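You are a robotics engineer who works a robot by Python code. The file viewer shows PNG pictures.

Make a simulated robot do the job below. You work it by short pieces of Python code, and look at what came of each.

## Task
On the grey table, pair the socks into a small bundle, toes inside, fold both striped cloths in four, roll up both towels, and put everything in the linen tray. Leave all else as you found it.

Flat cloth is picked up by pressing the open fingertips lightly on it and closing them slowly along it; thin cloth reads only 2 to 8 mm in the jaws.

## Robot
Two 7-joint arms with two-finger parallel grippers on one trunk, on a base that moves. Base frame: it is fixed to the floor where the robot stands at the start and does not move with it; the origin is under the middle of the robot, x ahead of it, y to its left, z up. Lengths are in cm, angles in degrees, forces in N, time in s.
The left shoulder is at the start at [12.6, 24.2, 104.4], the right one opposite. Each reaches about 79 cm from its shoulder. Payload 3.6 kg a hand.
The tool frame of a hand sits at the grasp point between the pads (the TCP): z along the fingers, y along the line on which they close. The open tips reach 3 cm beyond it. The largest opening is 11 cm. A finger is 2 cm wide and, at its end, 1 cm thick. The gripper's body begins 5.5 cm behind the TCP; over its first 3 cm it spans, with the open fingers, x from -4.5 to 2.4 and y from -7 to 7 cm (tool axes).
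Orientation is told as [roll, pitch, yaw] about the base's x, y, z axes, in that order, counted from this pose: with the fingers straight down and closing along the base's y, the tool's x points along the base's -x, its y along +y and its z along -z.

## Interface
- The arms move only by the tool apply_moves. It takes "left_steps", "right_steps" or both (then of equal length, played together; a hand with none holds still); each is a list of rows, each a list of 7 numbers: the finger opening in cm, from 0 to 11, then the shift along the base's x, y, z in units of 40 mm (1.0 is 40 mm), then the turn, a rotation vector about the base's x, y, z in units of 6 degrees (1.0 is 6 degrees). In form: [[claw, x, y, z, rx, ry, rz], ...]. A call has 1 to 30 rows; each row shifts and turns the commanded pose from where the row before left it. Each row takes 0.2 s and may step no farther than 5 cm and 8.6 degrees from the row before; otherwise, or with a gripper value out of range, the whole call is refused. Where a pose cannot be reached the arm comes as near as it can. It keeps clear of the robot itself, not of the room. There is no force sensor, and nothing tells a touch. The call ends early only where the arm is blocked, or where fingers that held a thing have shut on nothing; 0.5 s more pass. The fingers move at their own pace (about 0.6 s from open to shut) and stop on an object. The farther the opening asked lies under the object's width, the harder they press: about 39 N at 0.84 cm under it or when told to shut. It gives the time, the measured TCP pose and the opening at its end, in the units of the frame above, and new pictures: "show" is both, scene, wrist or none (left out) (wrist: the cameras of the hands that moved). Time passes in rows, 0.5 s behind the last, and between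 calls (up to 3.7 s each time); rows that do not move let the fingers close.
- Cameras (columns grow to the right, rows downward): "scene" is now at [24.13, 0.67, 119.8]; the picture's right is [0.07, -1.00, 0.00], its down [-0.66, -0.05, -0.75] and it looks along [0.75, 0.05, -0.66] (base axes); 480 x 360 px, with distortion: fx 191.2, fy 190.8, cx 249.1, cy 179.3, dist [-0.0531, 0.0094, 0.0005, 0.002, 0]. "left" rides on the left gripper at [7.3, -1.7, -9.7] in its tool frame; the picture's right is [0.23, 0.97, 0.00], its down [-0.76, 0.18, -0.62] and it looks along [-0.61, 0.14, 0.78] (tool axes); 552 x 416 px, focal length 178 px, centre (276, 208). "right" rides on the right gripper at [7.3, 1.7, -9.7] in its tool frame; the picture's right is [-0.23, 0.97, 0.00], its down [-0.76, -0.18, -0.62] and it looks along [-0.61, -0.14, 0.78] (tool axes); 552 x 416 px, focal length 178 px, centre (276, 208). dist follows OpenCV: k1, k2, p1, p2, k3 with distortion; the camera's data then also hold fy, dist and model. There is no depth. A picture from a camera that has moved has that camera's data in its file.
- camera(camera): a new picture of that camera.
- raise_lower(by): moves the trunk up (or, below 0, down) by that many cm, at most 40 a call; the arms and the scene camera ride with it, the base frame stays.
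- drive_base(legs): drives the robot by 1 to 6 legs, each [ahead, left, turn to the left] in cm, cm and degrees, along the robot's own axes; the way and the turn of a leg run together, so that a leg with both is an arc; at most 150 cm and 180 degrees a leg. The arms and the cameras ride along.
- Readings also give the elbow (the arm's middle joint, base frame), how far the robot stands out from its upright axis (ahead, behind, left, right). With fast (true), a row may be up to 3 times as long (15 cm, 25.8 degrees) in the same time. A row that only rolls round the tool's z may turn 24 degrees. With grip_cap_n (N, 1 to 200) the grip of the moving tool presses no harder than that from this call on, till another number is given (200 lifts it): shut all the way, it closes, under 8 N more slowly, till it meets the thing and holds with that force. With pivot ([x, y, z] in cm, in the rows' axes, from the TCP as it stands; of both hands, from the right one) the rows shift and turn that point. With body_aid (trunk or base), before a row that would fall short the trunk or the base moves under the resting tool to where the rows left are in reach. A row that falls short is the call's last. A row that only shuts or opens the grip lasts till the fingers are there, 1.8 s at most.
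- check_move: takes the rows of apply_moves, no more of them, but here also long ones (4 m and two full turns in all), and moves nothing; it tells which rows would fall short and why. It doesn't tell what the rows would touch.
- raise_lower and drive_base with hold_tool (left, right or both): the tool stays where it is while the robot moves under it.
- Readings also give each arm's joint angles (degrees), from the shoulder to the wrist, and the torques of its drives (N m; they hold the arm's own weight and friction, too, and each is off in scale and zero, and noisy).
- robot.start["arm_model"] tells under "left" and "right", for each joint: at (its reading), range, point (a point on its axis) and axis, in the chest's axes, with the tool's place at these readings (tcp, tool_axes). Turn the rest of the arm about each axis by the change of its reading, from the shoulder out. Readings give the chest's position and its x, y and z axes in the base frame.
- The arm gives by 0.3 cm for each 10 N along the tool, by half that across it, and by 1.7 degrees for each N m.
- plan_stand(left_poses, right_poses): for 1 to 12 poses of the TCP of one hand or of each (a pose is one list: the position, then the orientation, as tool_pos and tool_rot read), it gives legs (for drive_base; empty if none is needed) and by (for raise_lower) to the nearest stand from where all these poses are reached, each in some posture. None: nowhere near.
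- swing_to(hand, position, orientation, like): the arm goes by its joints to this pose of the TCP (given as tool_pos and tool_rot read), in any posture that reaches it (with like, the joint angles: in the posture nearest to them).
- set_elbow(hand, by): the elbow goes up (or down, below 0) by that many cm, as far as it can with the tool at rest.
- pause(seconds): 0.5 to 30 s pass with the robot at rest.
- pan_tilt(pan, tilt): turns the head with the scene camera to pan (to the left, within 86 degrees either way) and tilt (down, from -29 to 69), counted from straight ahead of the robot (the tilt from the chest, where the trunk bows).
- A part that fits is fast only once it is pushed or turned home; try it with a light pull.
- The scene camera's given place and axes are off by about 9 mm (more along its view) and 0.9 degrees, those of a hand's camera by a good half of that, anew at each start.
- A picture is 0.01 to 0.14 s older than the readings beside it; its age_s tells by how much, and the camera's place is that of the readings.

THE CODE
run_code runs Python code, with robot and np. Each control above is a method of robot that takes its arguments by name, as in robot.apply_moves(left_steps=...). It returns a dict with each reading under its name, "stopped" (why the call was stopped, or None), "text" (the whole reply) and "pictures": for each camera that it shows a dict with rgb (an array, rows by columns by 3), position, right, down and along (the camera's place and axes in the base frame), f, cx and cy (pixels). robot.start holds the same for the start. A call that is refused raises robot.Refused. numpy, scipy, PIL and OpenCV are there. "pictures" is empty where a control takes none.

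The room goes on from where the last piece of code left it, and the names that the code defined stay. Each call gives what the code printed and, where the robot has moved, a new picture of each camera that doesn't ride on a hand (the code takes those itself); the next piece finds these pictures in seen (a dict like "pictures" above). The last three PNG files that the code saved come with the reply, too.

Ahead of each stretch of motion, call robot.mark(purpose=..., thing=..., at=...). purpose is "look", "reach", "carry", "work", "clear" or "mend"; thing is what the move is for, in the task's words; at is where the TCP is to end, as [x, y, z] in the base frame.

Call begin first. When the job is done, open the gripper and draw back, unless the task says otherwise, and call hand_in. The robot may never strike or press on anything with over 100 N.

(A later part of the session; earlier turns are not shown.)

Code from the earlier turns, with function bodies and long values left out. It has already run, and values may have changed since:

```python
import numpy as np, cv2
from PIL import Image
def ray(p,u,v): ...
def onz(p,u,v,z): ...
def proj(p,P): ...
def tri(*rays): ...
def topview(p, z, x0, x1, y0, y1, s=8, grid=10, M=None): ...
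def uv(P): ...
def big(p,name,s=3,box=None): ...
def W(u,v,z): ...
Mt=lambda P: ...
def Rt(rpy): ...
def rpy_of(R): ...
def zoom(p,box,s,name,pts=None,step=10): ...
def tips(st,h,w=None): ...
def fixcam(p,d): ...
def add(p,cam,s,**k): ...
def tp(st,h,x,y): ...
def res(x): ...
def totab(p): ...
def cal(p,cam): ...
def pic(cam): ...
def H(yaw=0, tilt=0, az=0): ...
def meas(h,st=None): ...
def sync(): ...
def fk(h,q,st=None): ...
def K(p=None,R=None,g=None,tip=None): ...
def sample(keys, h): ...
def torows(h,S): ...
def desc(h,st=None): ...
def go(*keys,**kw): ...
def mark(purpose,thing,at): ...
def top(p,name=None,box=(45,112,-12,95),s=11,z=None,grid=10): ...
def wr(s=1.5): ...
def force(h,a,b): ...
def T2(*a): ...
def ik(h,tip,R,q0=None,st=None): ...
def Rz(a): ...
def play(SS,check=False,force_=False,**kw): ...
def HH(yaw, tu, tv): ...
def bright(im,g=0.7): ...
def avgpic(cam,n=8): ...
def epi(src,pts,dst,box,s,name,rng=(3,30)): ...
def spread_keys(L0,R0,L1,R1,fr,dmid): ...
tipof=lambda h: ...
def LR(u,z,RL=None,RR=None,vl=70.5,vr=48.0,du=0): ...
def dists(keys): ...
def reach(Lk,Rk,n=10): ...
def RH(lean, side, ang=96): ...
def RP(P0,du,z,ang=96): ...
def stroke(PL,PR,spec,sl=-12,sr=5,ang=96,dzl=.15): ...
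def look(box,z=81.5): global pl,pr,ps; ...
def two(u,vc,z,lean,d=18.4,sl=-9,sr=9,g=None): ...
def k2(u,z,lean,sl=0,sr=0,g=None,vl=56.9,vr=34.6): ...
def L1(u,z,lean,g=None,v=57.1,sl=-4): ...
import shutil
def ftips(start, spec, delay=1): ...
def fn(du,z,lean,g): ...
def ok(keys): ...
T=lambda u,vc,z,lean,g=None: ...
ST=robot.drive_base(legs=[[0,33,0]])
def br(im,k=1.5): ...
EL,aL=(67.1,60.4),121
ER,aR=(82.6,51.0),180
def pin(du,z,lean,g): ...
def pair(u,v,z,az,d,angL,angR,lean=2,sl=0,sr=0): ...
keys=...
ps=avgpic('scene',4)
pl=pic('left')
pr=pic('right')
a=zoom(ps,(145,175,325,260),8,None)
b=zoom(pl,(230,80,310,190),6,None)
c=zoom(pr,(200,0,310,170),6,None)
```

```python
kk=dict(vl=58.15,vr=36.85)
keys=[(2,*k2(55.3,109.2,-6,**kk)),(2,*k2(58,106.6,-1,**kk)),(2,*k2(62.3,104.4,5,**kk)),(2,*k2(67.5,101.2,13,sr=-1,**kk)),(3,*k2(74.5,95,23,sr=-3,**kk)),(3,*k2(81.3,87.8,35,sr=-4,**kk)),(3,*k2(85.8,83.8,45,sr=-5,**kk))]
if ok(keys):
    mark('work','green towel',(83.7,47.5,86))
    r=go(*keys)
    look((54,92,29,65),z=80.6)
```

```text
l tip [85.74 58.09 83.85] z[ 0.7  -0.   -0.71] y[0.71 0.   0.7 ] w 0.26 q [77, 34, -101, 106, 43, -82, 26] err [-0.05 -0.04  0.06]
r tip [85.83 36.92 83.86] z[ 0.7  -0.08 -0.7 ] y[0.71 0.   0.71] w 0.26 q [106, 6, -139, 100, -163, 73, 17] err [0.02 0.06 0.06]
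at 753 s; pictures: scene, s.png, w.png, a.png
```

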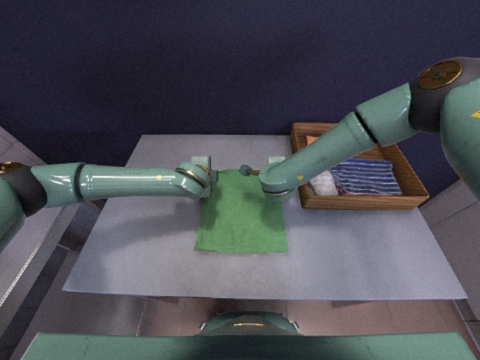

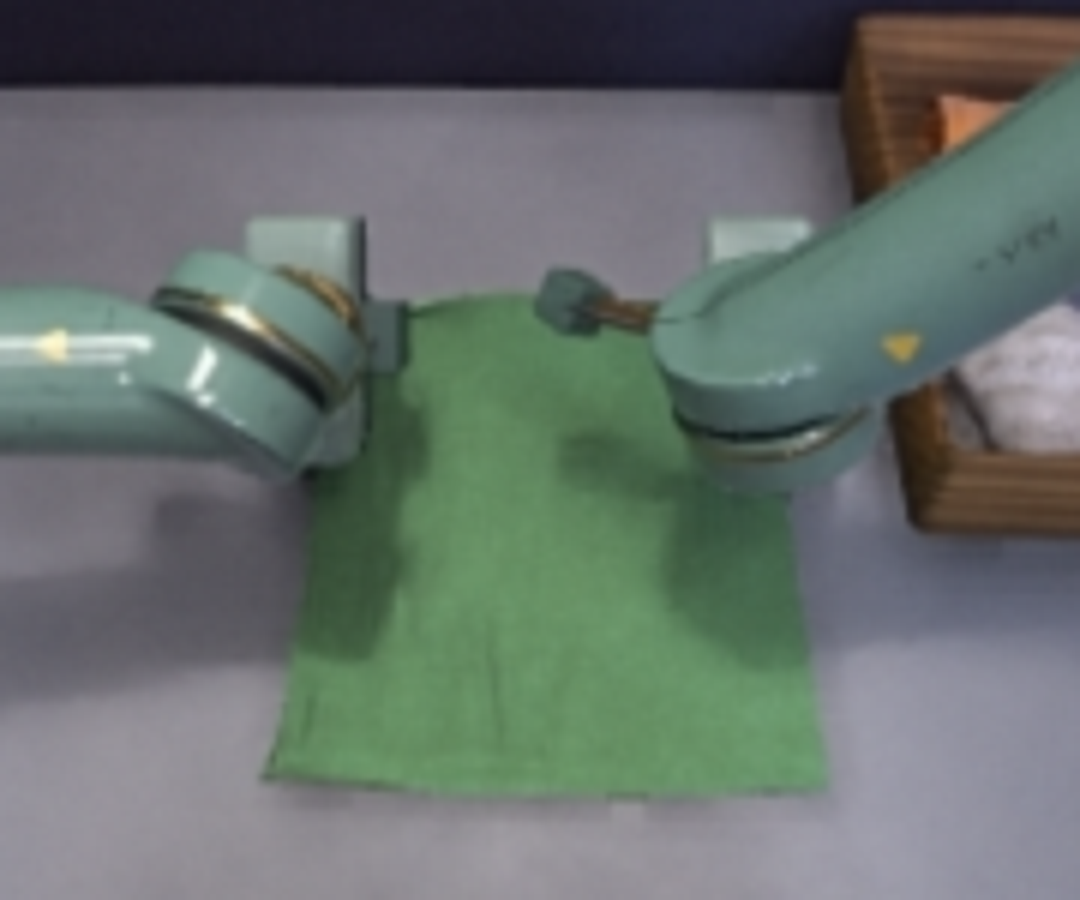

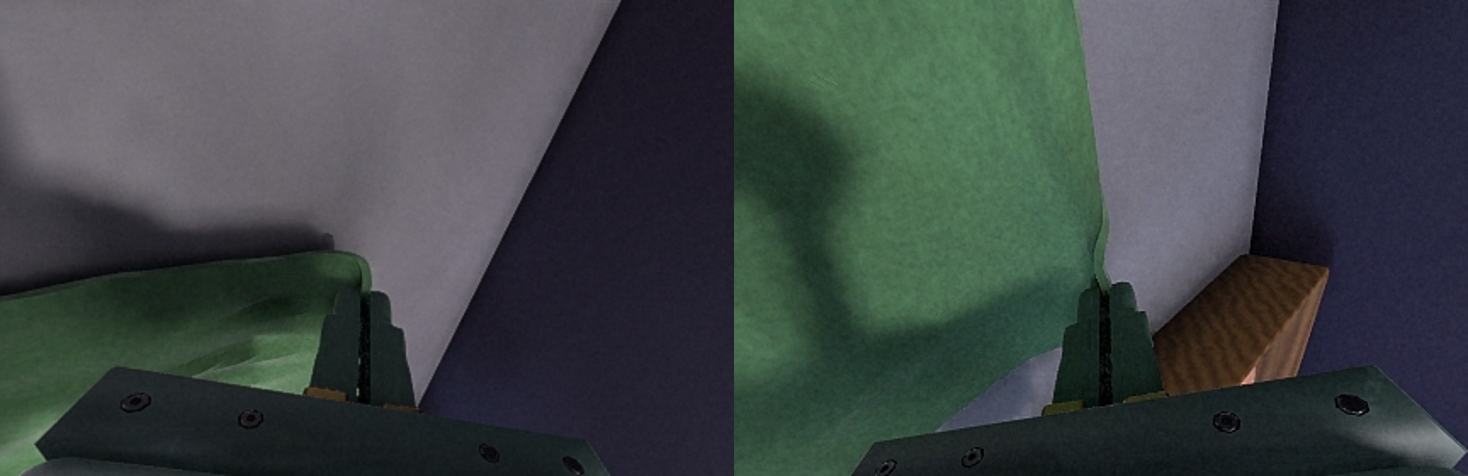

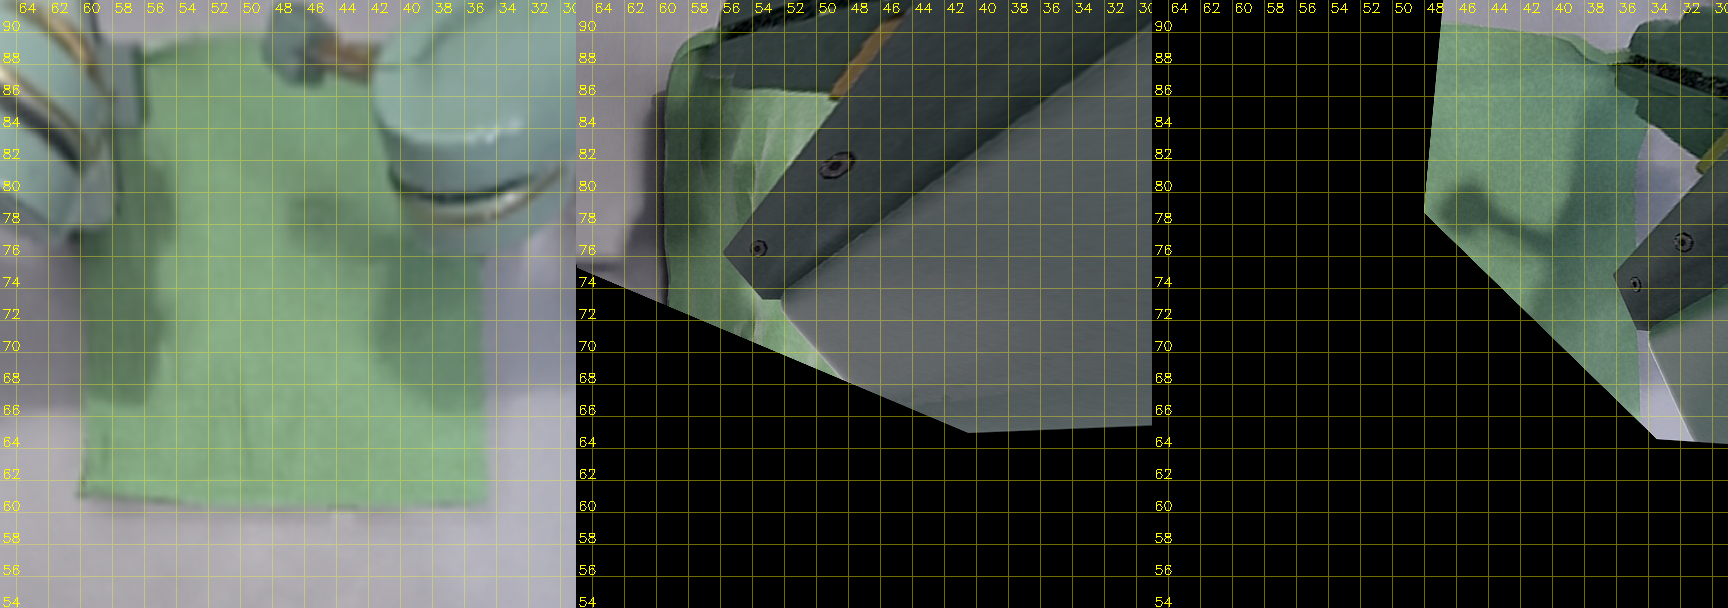

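```python
kk=dict(vl=58.5,vr=36.5)
keys=[(2,*k2(85.2,84.3,46,sr=-5,**kk)),(2,*k2(83.9,83.6,47,sr=-5,**kk))]
if ok(keys):
    r=go(*keys)
    look((70,92,29,65),z=82)
```

```text
l tip [83.89 58.39 83.7 ] z[ 0.73 -0.01 -0.68] y[0.68 0.   0.73] w 0.26 q [75, 36, -101, 111, 39, -86, 30] err [-0.01 -0.08  0.1 ]
r tip [84.   36.67 83.7 ] z[ 0.73 -0.08 -0.68] y[0.68 0.   0.73] w 0.26 q [111, 0, -146, 105, -164, 73, 29] err [0.11 0.14 0.11]
at 754 s; pictures: scene, s.png, w.png, a.png
```

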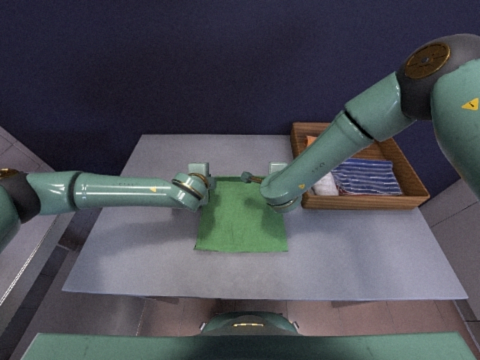

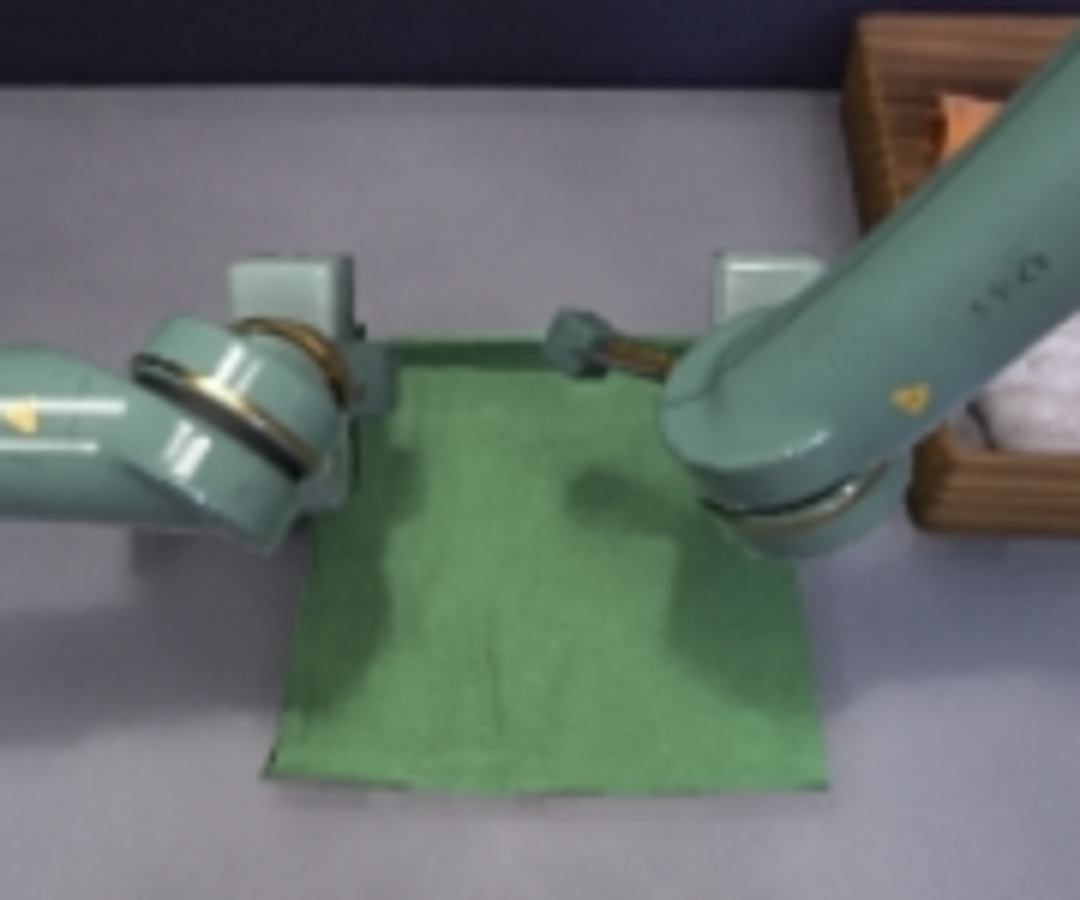

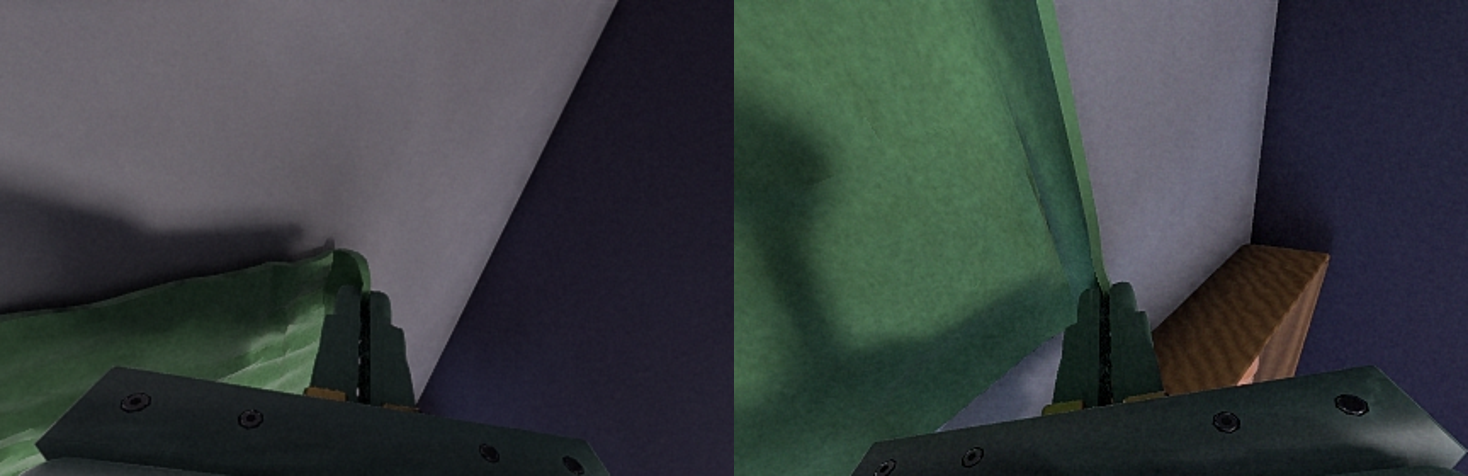

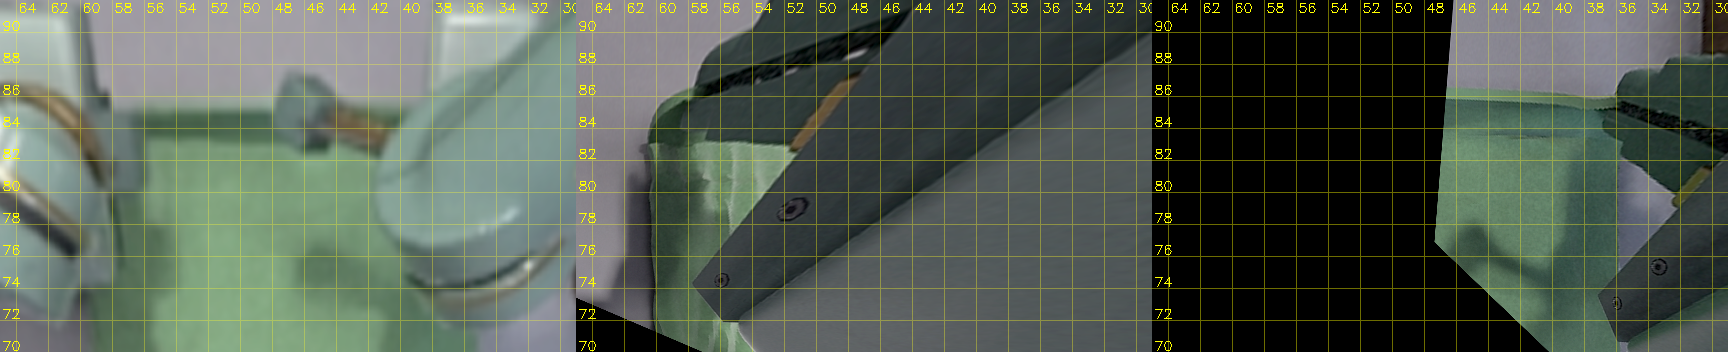

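```python
kk=dict(vl=58.4,vr=36.6)
keys=[(2,*k2(82.8,82.7,45,sl=-2,sr=-4,**kk)),(2,*k2(81.8,82.0,43,sl=-3,sr=-3,**kk))]
if ok(keys):
    r=go(*keys)
    look((70,92,29,65),z=81.5)
```

```text
l tip [81.77 58.31 82.07] z[ 0.68 -0.06 -0.73] y[ 0.73 -0.01  0.68] w 0.26 q [75, 37, -103, 113, 40, -81, 28] err [-0.02 -0.08  0.07]
r tip [81.86 36.73 82.03] z[ 0.68 -0.04 -0.73] y[0.73 0.   0.68] w 0.26 q [110, 2, -146, 107, -164, 70, 30] err [0.06 0.11 0.03]
at 755 s; pictures: scene, s.png, w.png, a.png
```

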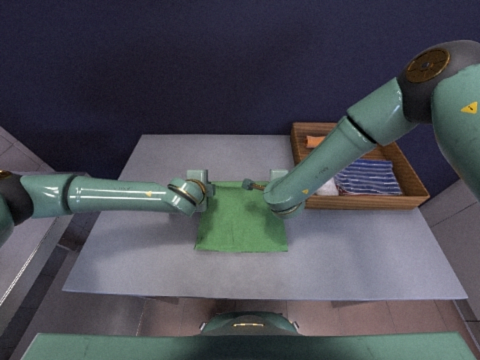

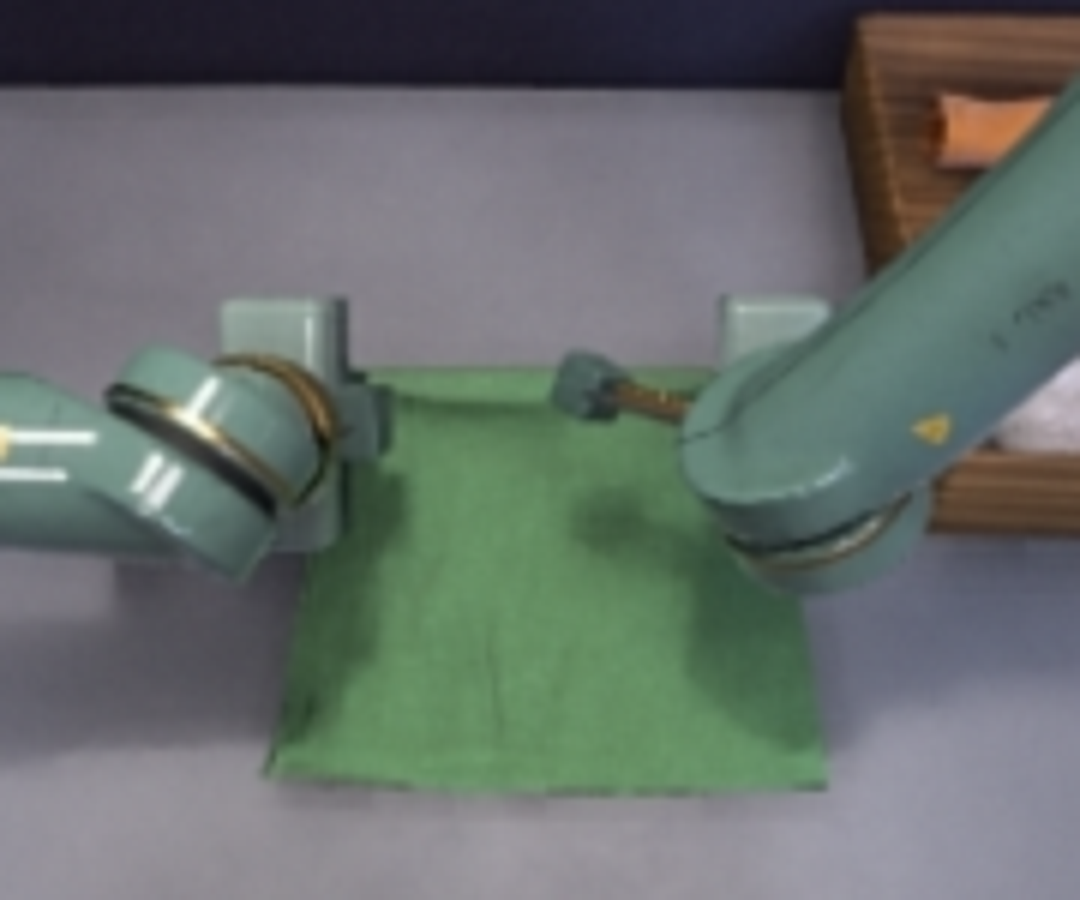

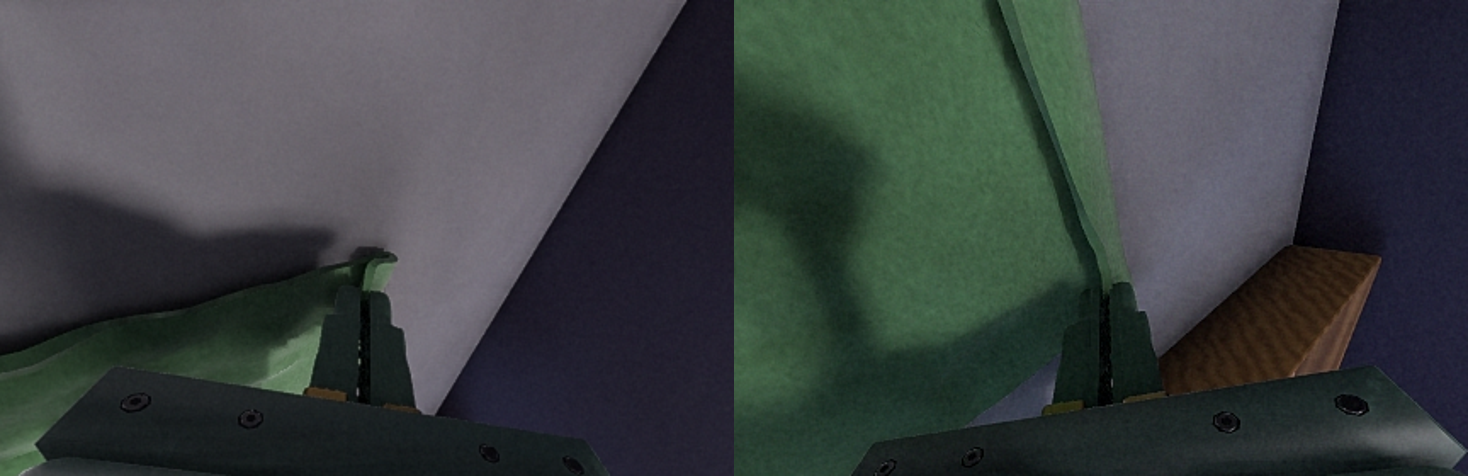

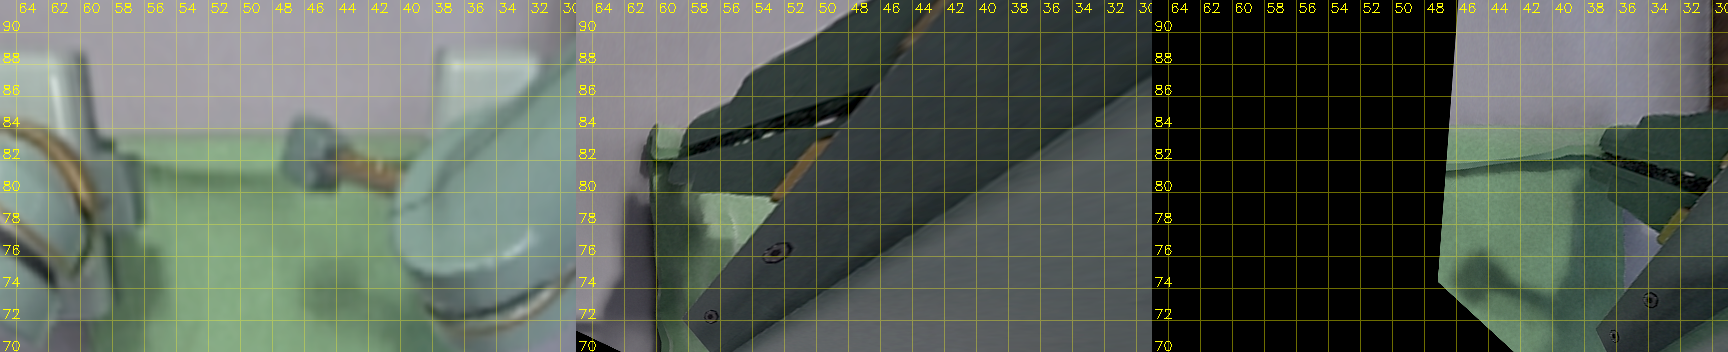

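```python
keys=[(2,*k2(81.3,82.2,42,sl=-3,sr=-3,g=1.3,**kk)),(2,*k2(79.8,83.2,38,sl=-3,sr=-3,g=1.5,**kk)),(2,*k2(79.7,85.3,26,sl=-5,sr=-1,g=3,vl=57.5,vr=37.4)),(4,*k2(82.6,85.0,-2,sl=-10,sr=2,g=3.6,vl=56.0,vr=38.8))]
if ok(keys):
    r=go(*keys)
    look((70,92,29,65),z=81)
```

```text
l tip [82.48 55.99 85.09] z[-0.03 -0.18 -0.98] y[ 1.   -0.   -0.03] w 3.45 q [86, 27, -94, 80, 114, -85, -13] err [-0.13  0.    0.09]
r tip [82.67 38.84 85.01] z[-0.03  0.04 -1.  ] y[ 1.    0.   -0.03] w 3.57 q [104, 11, -123, 74, -91, 71, -53] err [0.07 0.03 0.01]
at 759 s; pictures: scene, s.png, w.png, a.png
```

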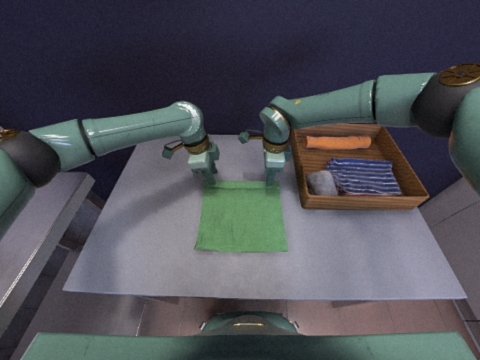

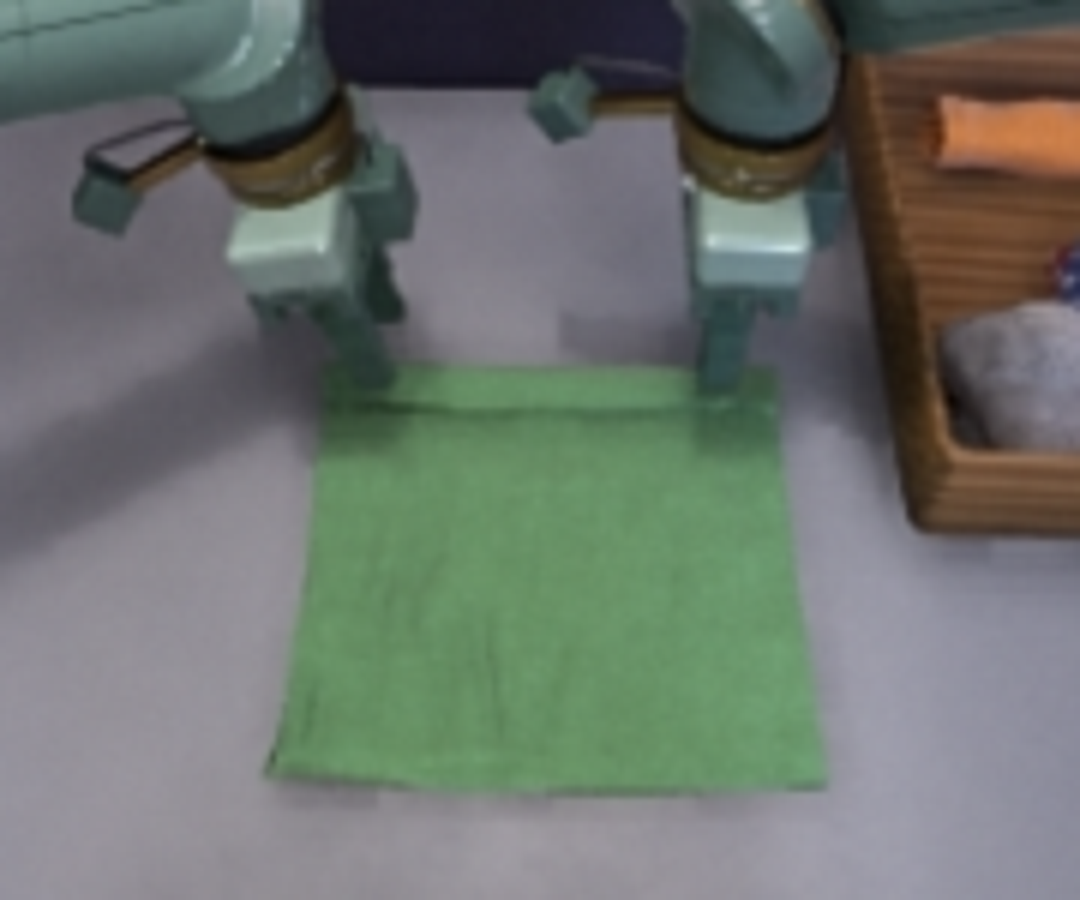

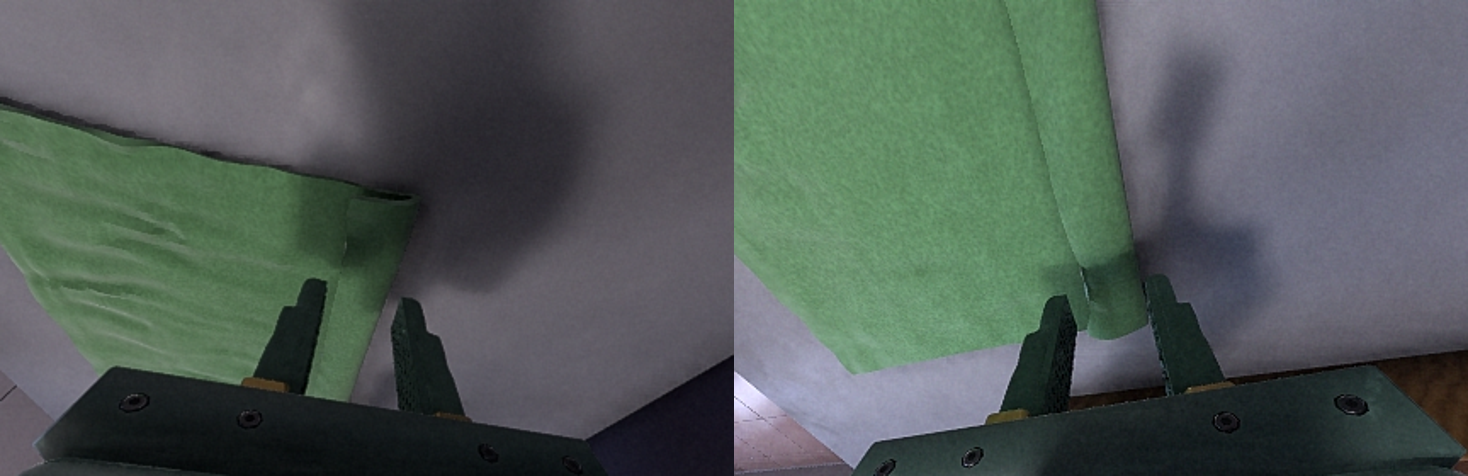

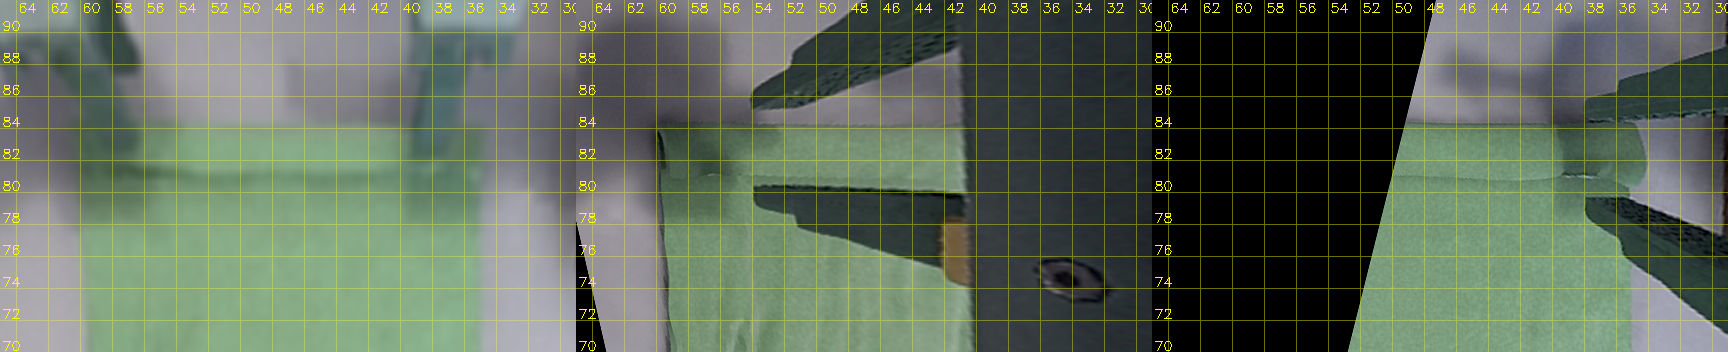

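```python
mark('work','green towel',(77,47.5,84.4))
PL,PR=(84.2,56.2),(84.25,39.0)
keys=stroke(PL,PR,[(2,-0.7,82.6,-5,3.8),(2,-0.7,80.5,-6,3.8),(7,-1.85,80.5,-12,0)],sl=-10,sr=2,ang=90)
if ok(keys):
    r=go(*keys);wr(1.7);shutil.copy('w.png','w0.png')
    if not r and min(ST['left_gripper_width'],ST['right_gripper_width'])>.55:
        PL,PR=(84.2,56.35),(84.25,38.85)
        r=go(*stroke(PL,PR,[(3,-2.2,82.9,5,None),(2,-3.5,83.0,21,None),(2,-4.4,82.1,31,None),(3,-5.9,81.85,39,None)],sl=-10,sr=2,ang=90))
        look((70,92,29,65),z=81.5);shutil.copy('w0.png','s.png')
```

```text
l tip [82.33 56.1  80.99] z[-0.2  -0.18 -0.96] y[ 0.98  0.   -0.21] w 0.70 q [82, 20, -93, 63, 123, -92, -21] err [-0.02 -0.09  0.34]
r tip [82.52 39.08 80.82] z[-0.21  0.04 -0.98] y[ 0.98  0.   -0.21] w 0.81 q [95, 4, -123, 54, -84, 81, -71] err [0.11 0.08 0.32]
l tip [78.19 56.26 82.04] z[ 0.62 -0.18 -0.77] y[0.78 0.   0.63] w 0.61 q [72, 40, -100, 118, 40, -77, 25] err [-0.1  -0.08  0.04]
r tip [78.41 38.89 81.79] z[ 0.62  0.03 -0.78] y[ 0.78 -0.    0.62] w 0.41 q [112, 0, -146, 112, -164, 66, 36] err [ 0.08  0.04 -0.05]
at 764 s; pictures: scene, w.png, a.png, s.png
```

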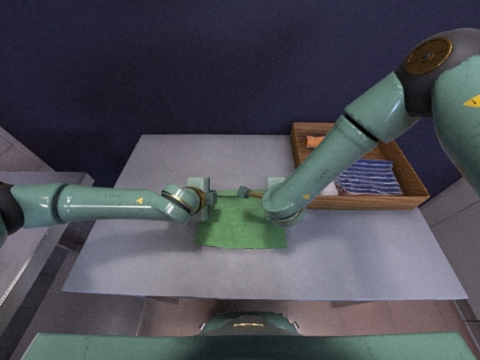

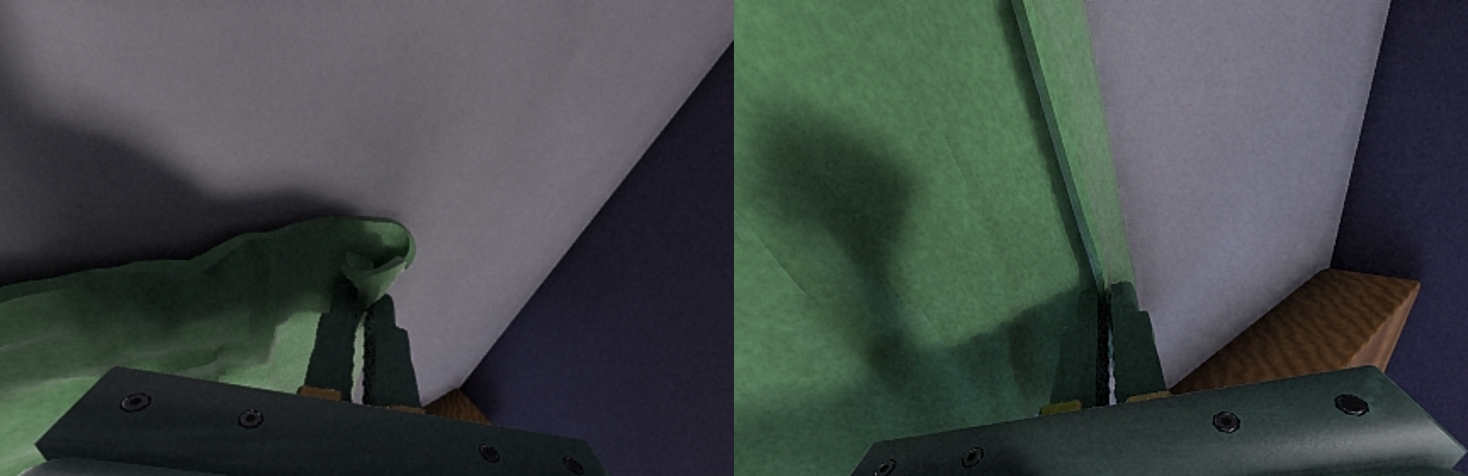

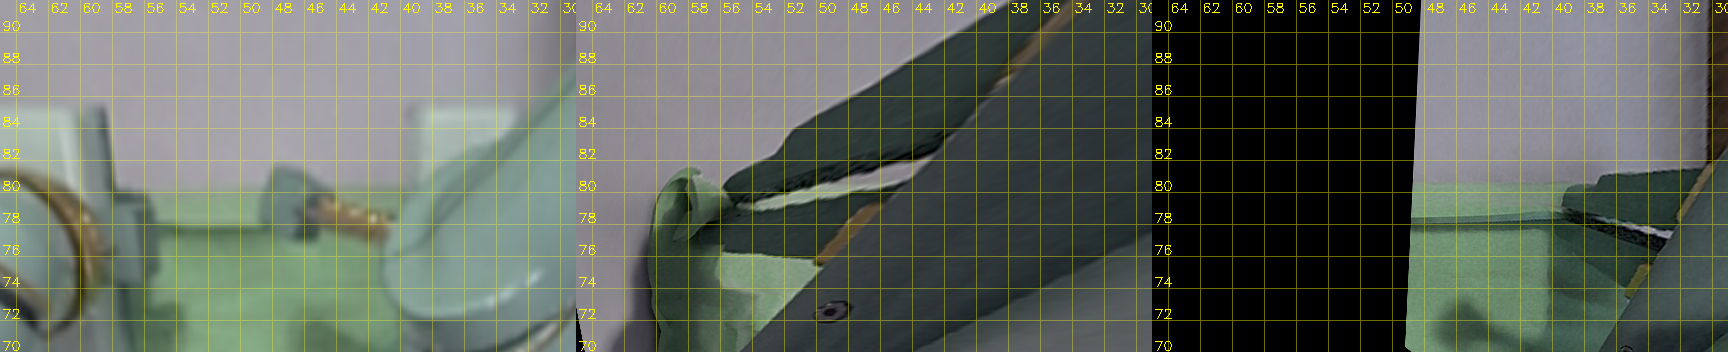

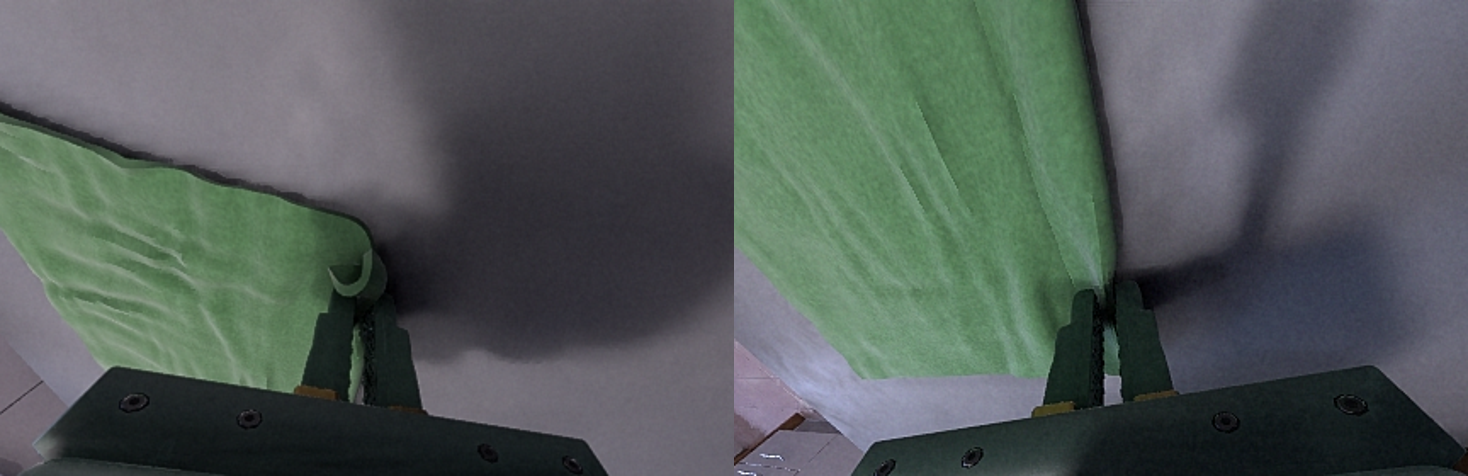

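```python
keys=stroke(PL,PR,[(1,-6.3,81.85,38,0),(2,-7.0,82.05,35,1.7),(2,-8.5,83.1,30,2.2),(2,-8.2,85.5,16,3.5),(3,-5.6,85.6,-8,4.6)],sl=-10,sr=2,ang=90)
if ok(keys):
    r=go(*keys);look((68,90,29,65),z=81.4)
```

```text
l tip [78.47 56.32 85.83] z[-0.14 -0.18 -0.97] y[ 0.99  0.   -0.14] w 4.64 q [88, 30, -96, 86, 120, -89, -8] err [-0.13 -0.03  0.07]
r tip [78.62 38.9  85.64] z[-0.14  0.03 -0.99] y[ 0.99  0.   -0.14] w 4.61 q [107, 11, -125, 80, -85, 72, -53] err [-0.03  0.05  0.04]
at 767 s; pictures: scene, s.png, w.png, a.png
```

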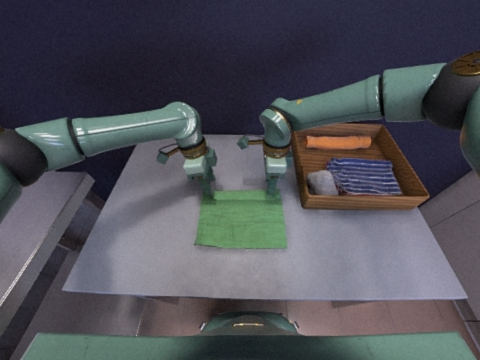

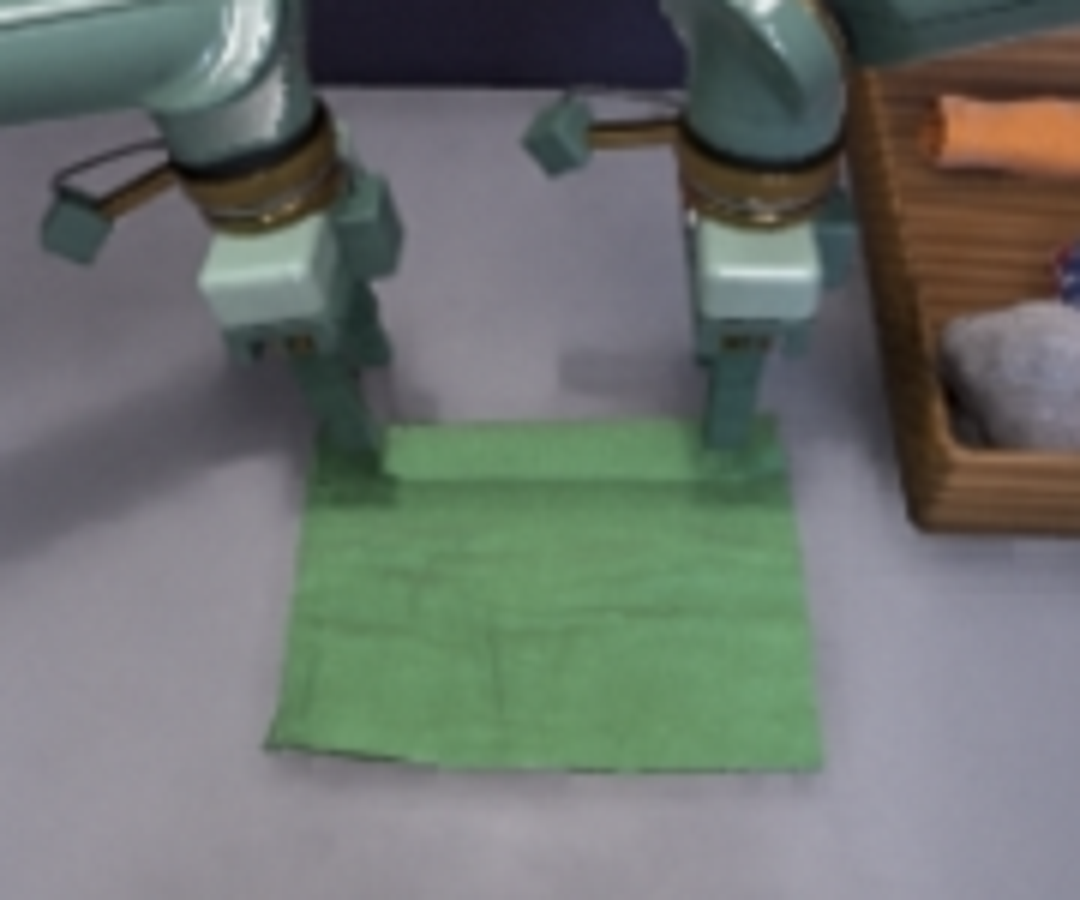

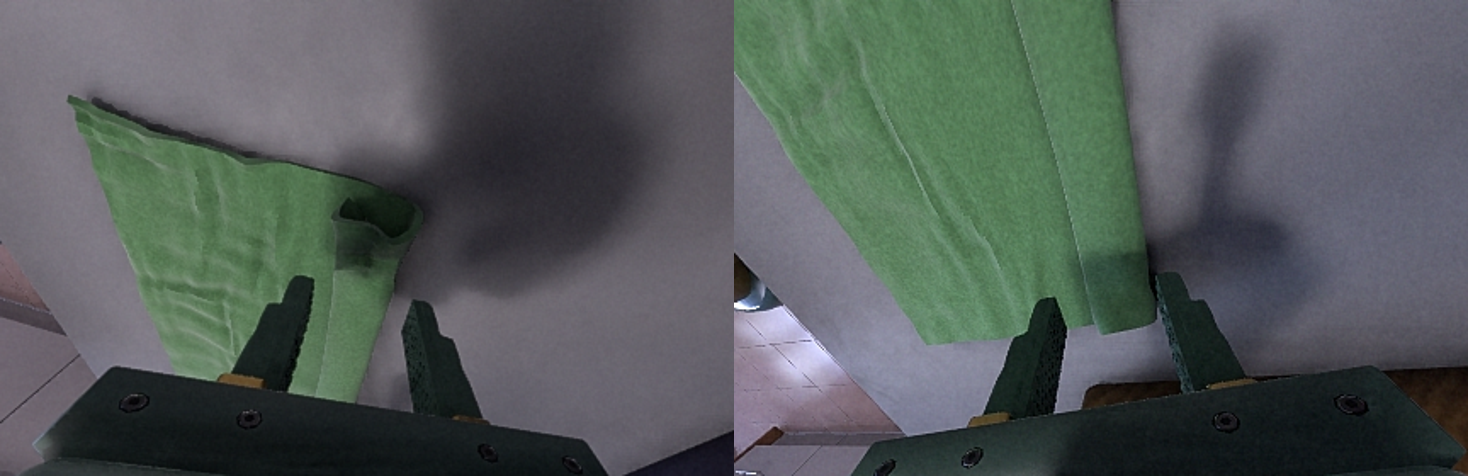

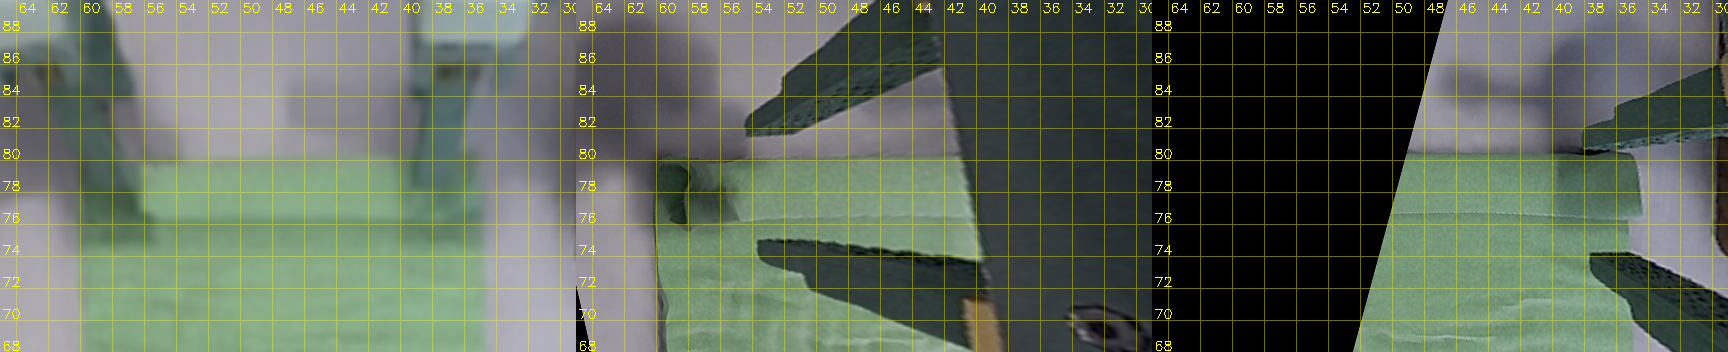

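```python
mark('work','green towel',(73.5,47.7,84.5))
PL,PR=(80.05,56.8),(80.45,38.7)
keys=stroke(PL,PR,[(2,-1.0,83.3,-17,4.4),(2,-1.05,81.2,-20,4.4),(5,-2.1,80.95,-24,1.6),(2,-2.3,80.85,-24,0)],sl=-9,sr=2,ang=90)
if ok(keys):
    r=go(*keys,grip_cap_n=10);wr(1.7)
```

```text
l tip [77.61 56.77 81.16] z[-0.41 -0.16 -0.9 ] y[ 0.91  0.   -0.41] w 0.78 q [82, 20, -97, 63, 137, -101, -17] err [-0.13 -0.03  0.15]
r tip [78.14 38.76 80.96] z[-0.4   0.03 -0.91] y[ 0.92  0.   -0.4 ] w 1.33 q [94, 3, -126, 53, -77, 90, -78] err [-0.02  0.07  0.11]
at 771 s; pictures: scene, w.png
```

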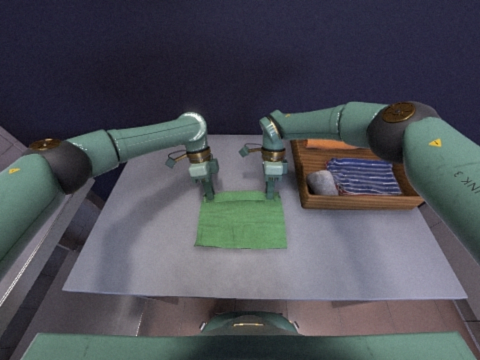

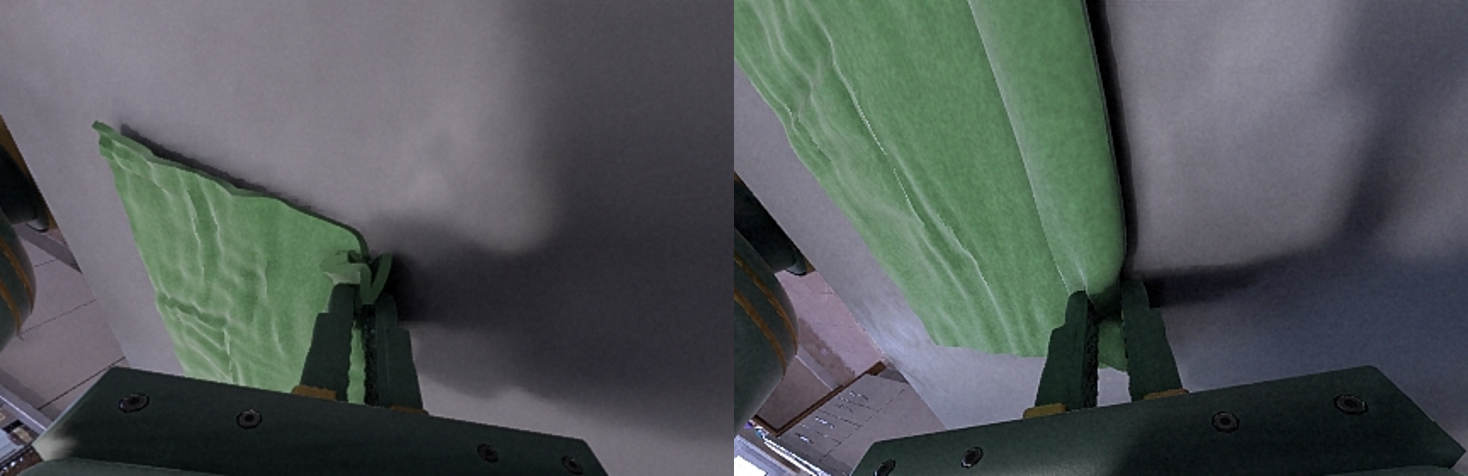

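```python
keys=stroke(PL,PR,[(3,-1.6,82.3,-4,None)],sl=-9,sr=2,ang=90)
PL,PR=(82.3,56.8),(82.5,38.7)
keys+=stroke(PL,PR,[(2,-2.6,82.8,12,None),(2,-3.6,82.5,27,None),(2,-5.0,82.15,39,None),(2,-6.3,81.95,38,None)],sl=-9,sr=2,ang=90)
if ok(keys):
    r=go(*keys);look((66,88,29,65),z=81.5)
```

```text
l tip [75.94 56.79 82.17] z[ 0.61 -0.16 -0.78] y[0.79 0.01 0.62] w 0.64 q [72, 41, -102, 122, 40, -81, 30] err [-0.07 -0.01  0.07]
r tip [76.2  38.78 82.03] z[ 0.61  0.03 -0.79] y[0.79 0.   0.61] w 0.93 q [112, -1, -147, 115, -164, 68, 38] err [0.01 0.1  0.09]
at 774 s; pictures: scene, s.png, w.png, a.png
```

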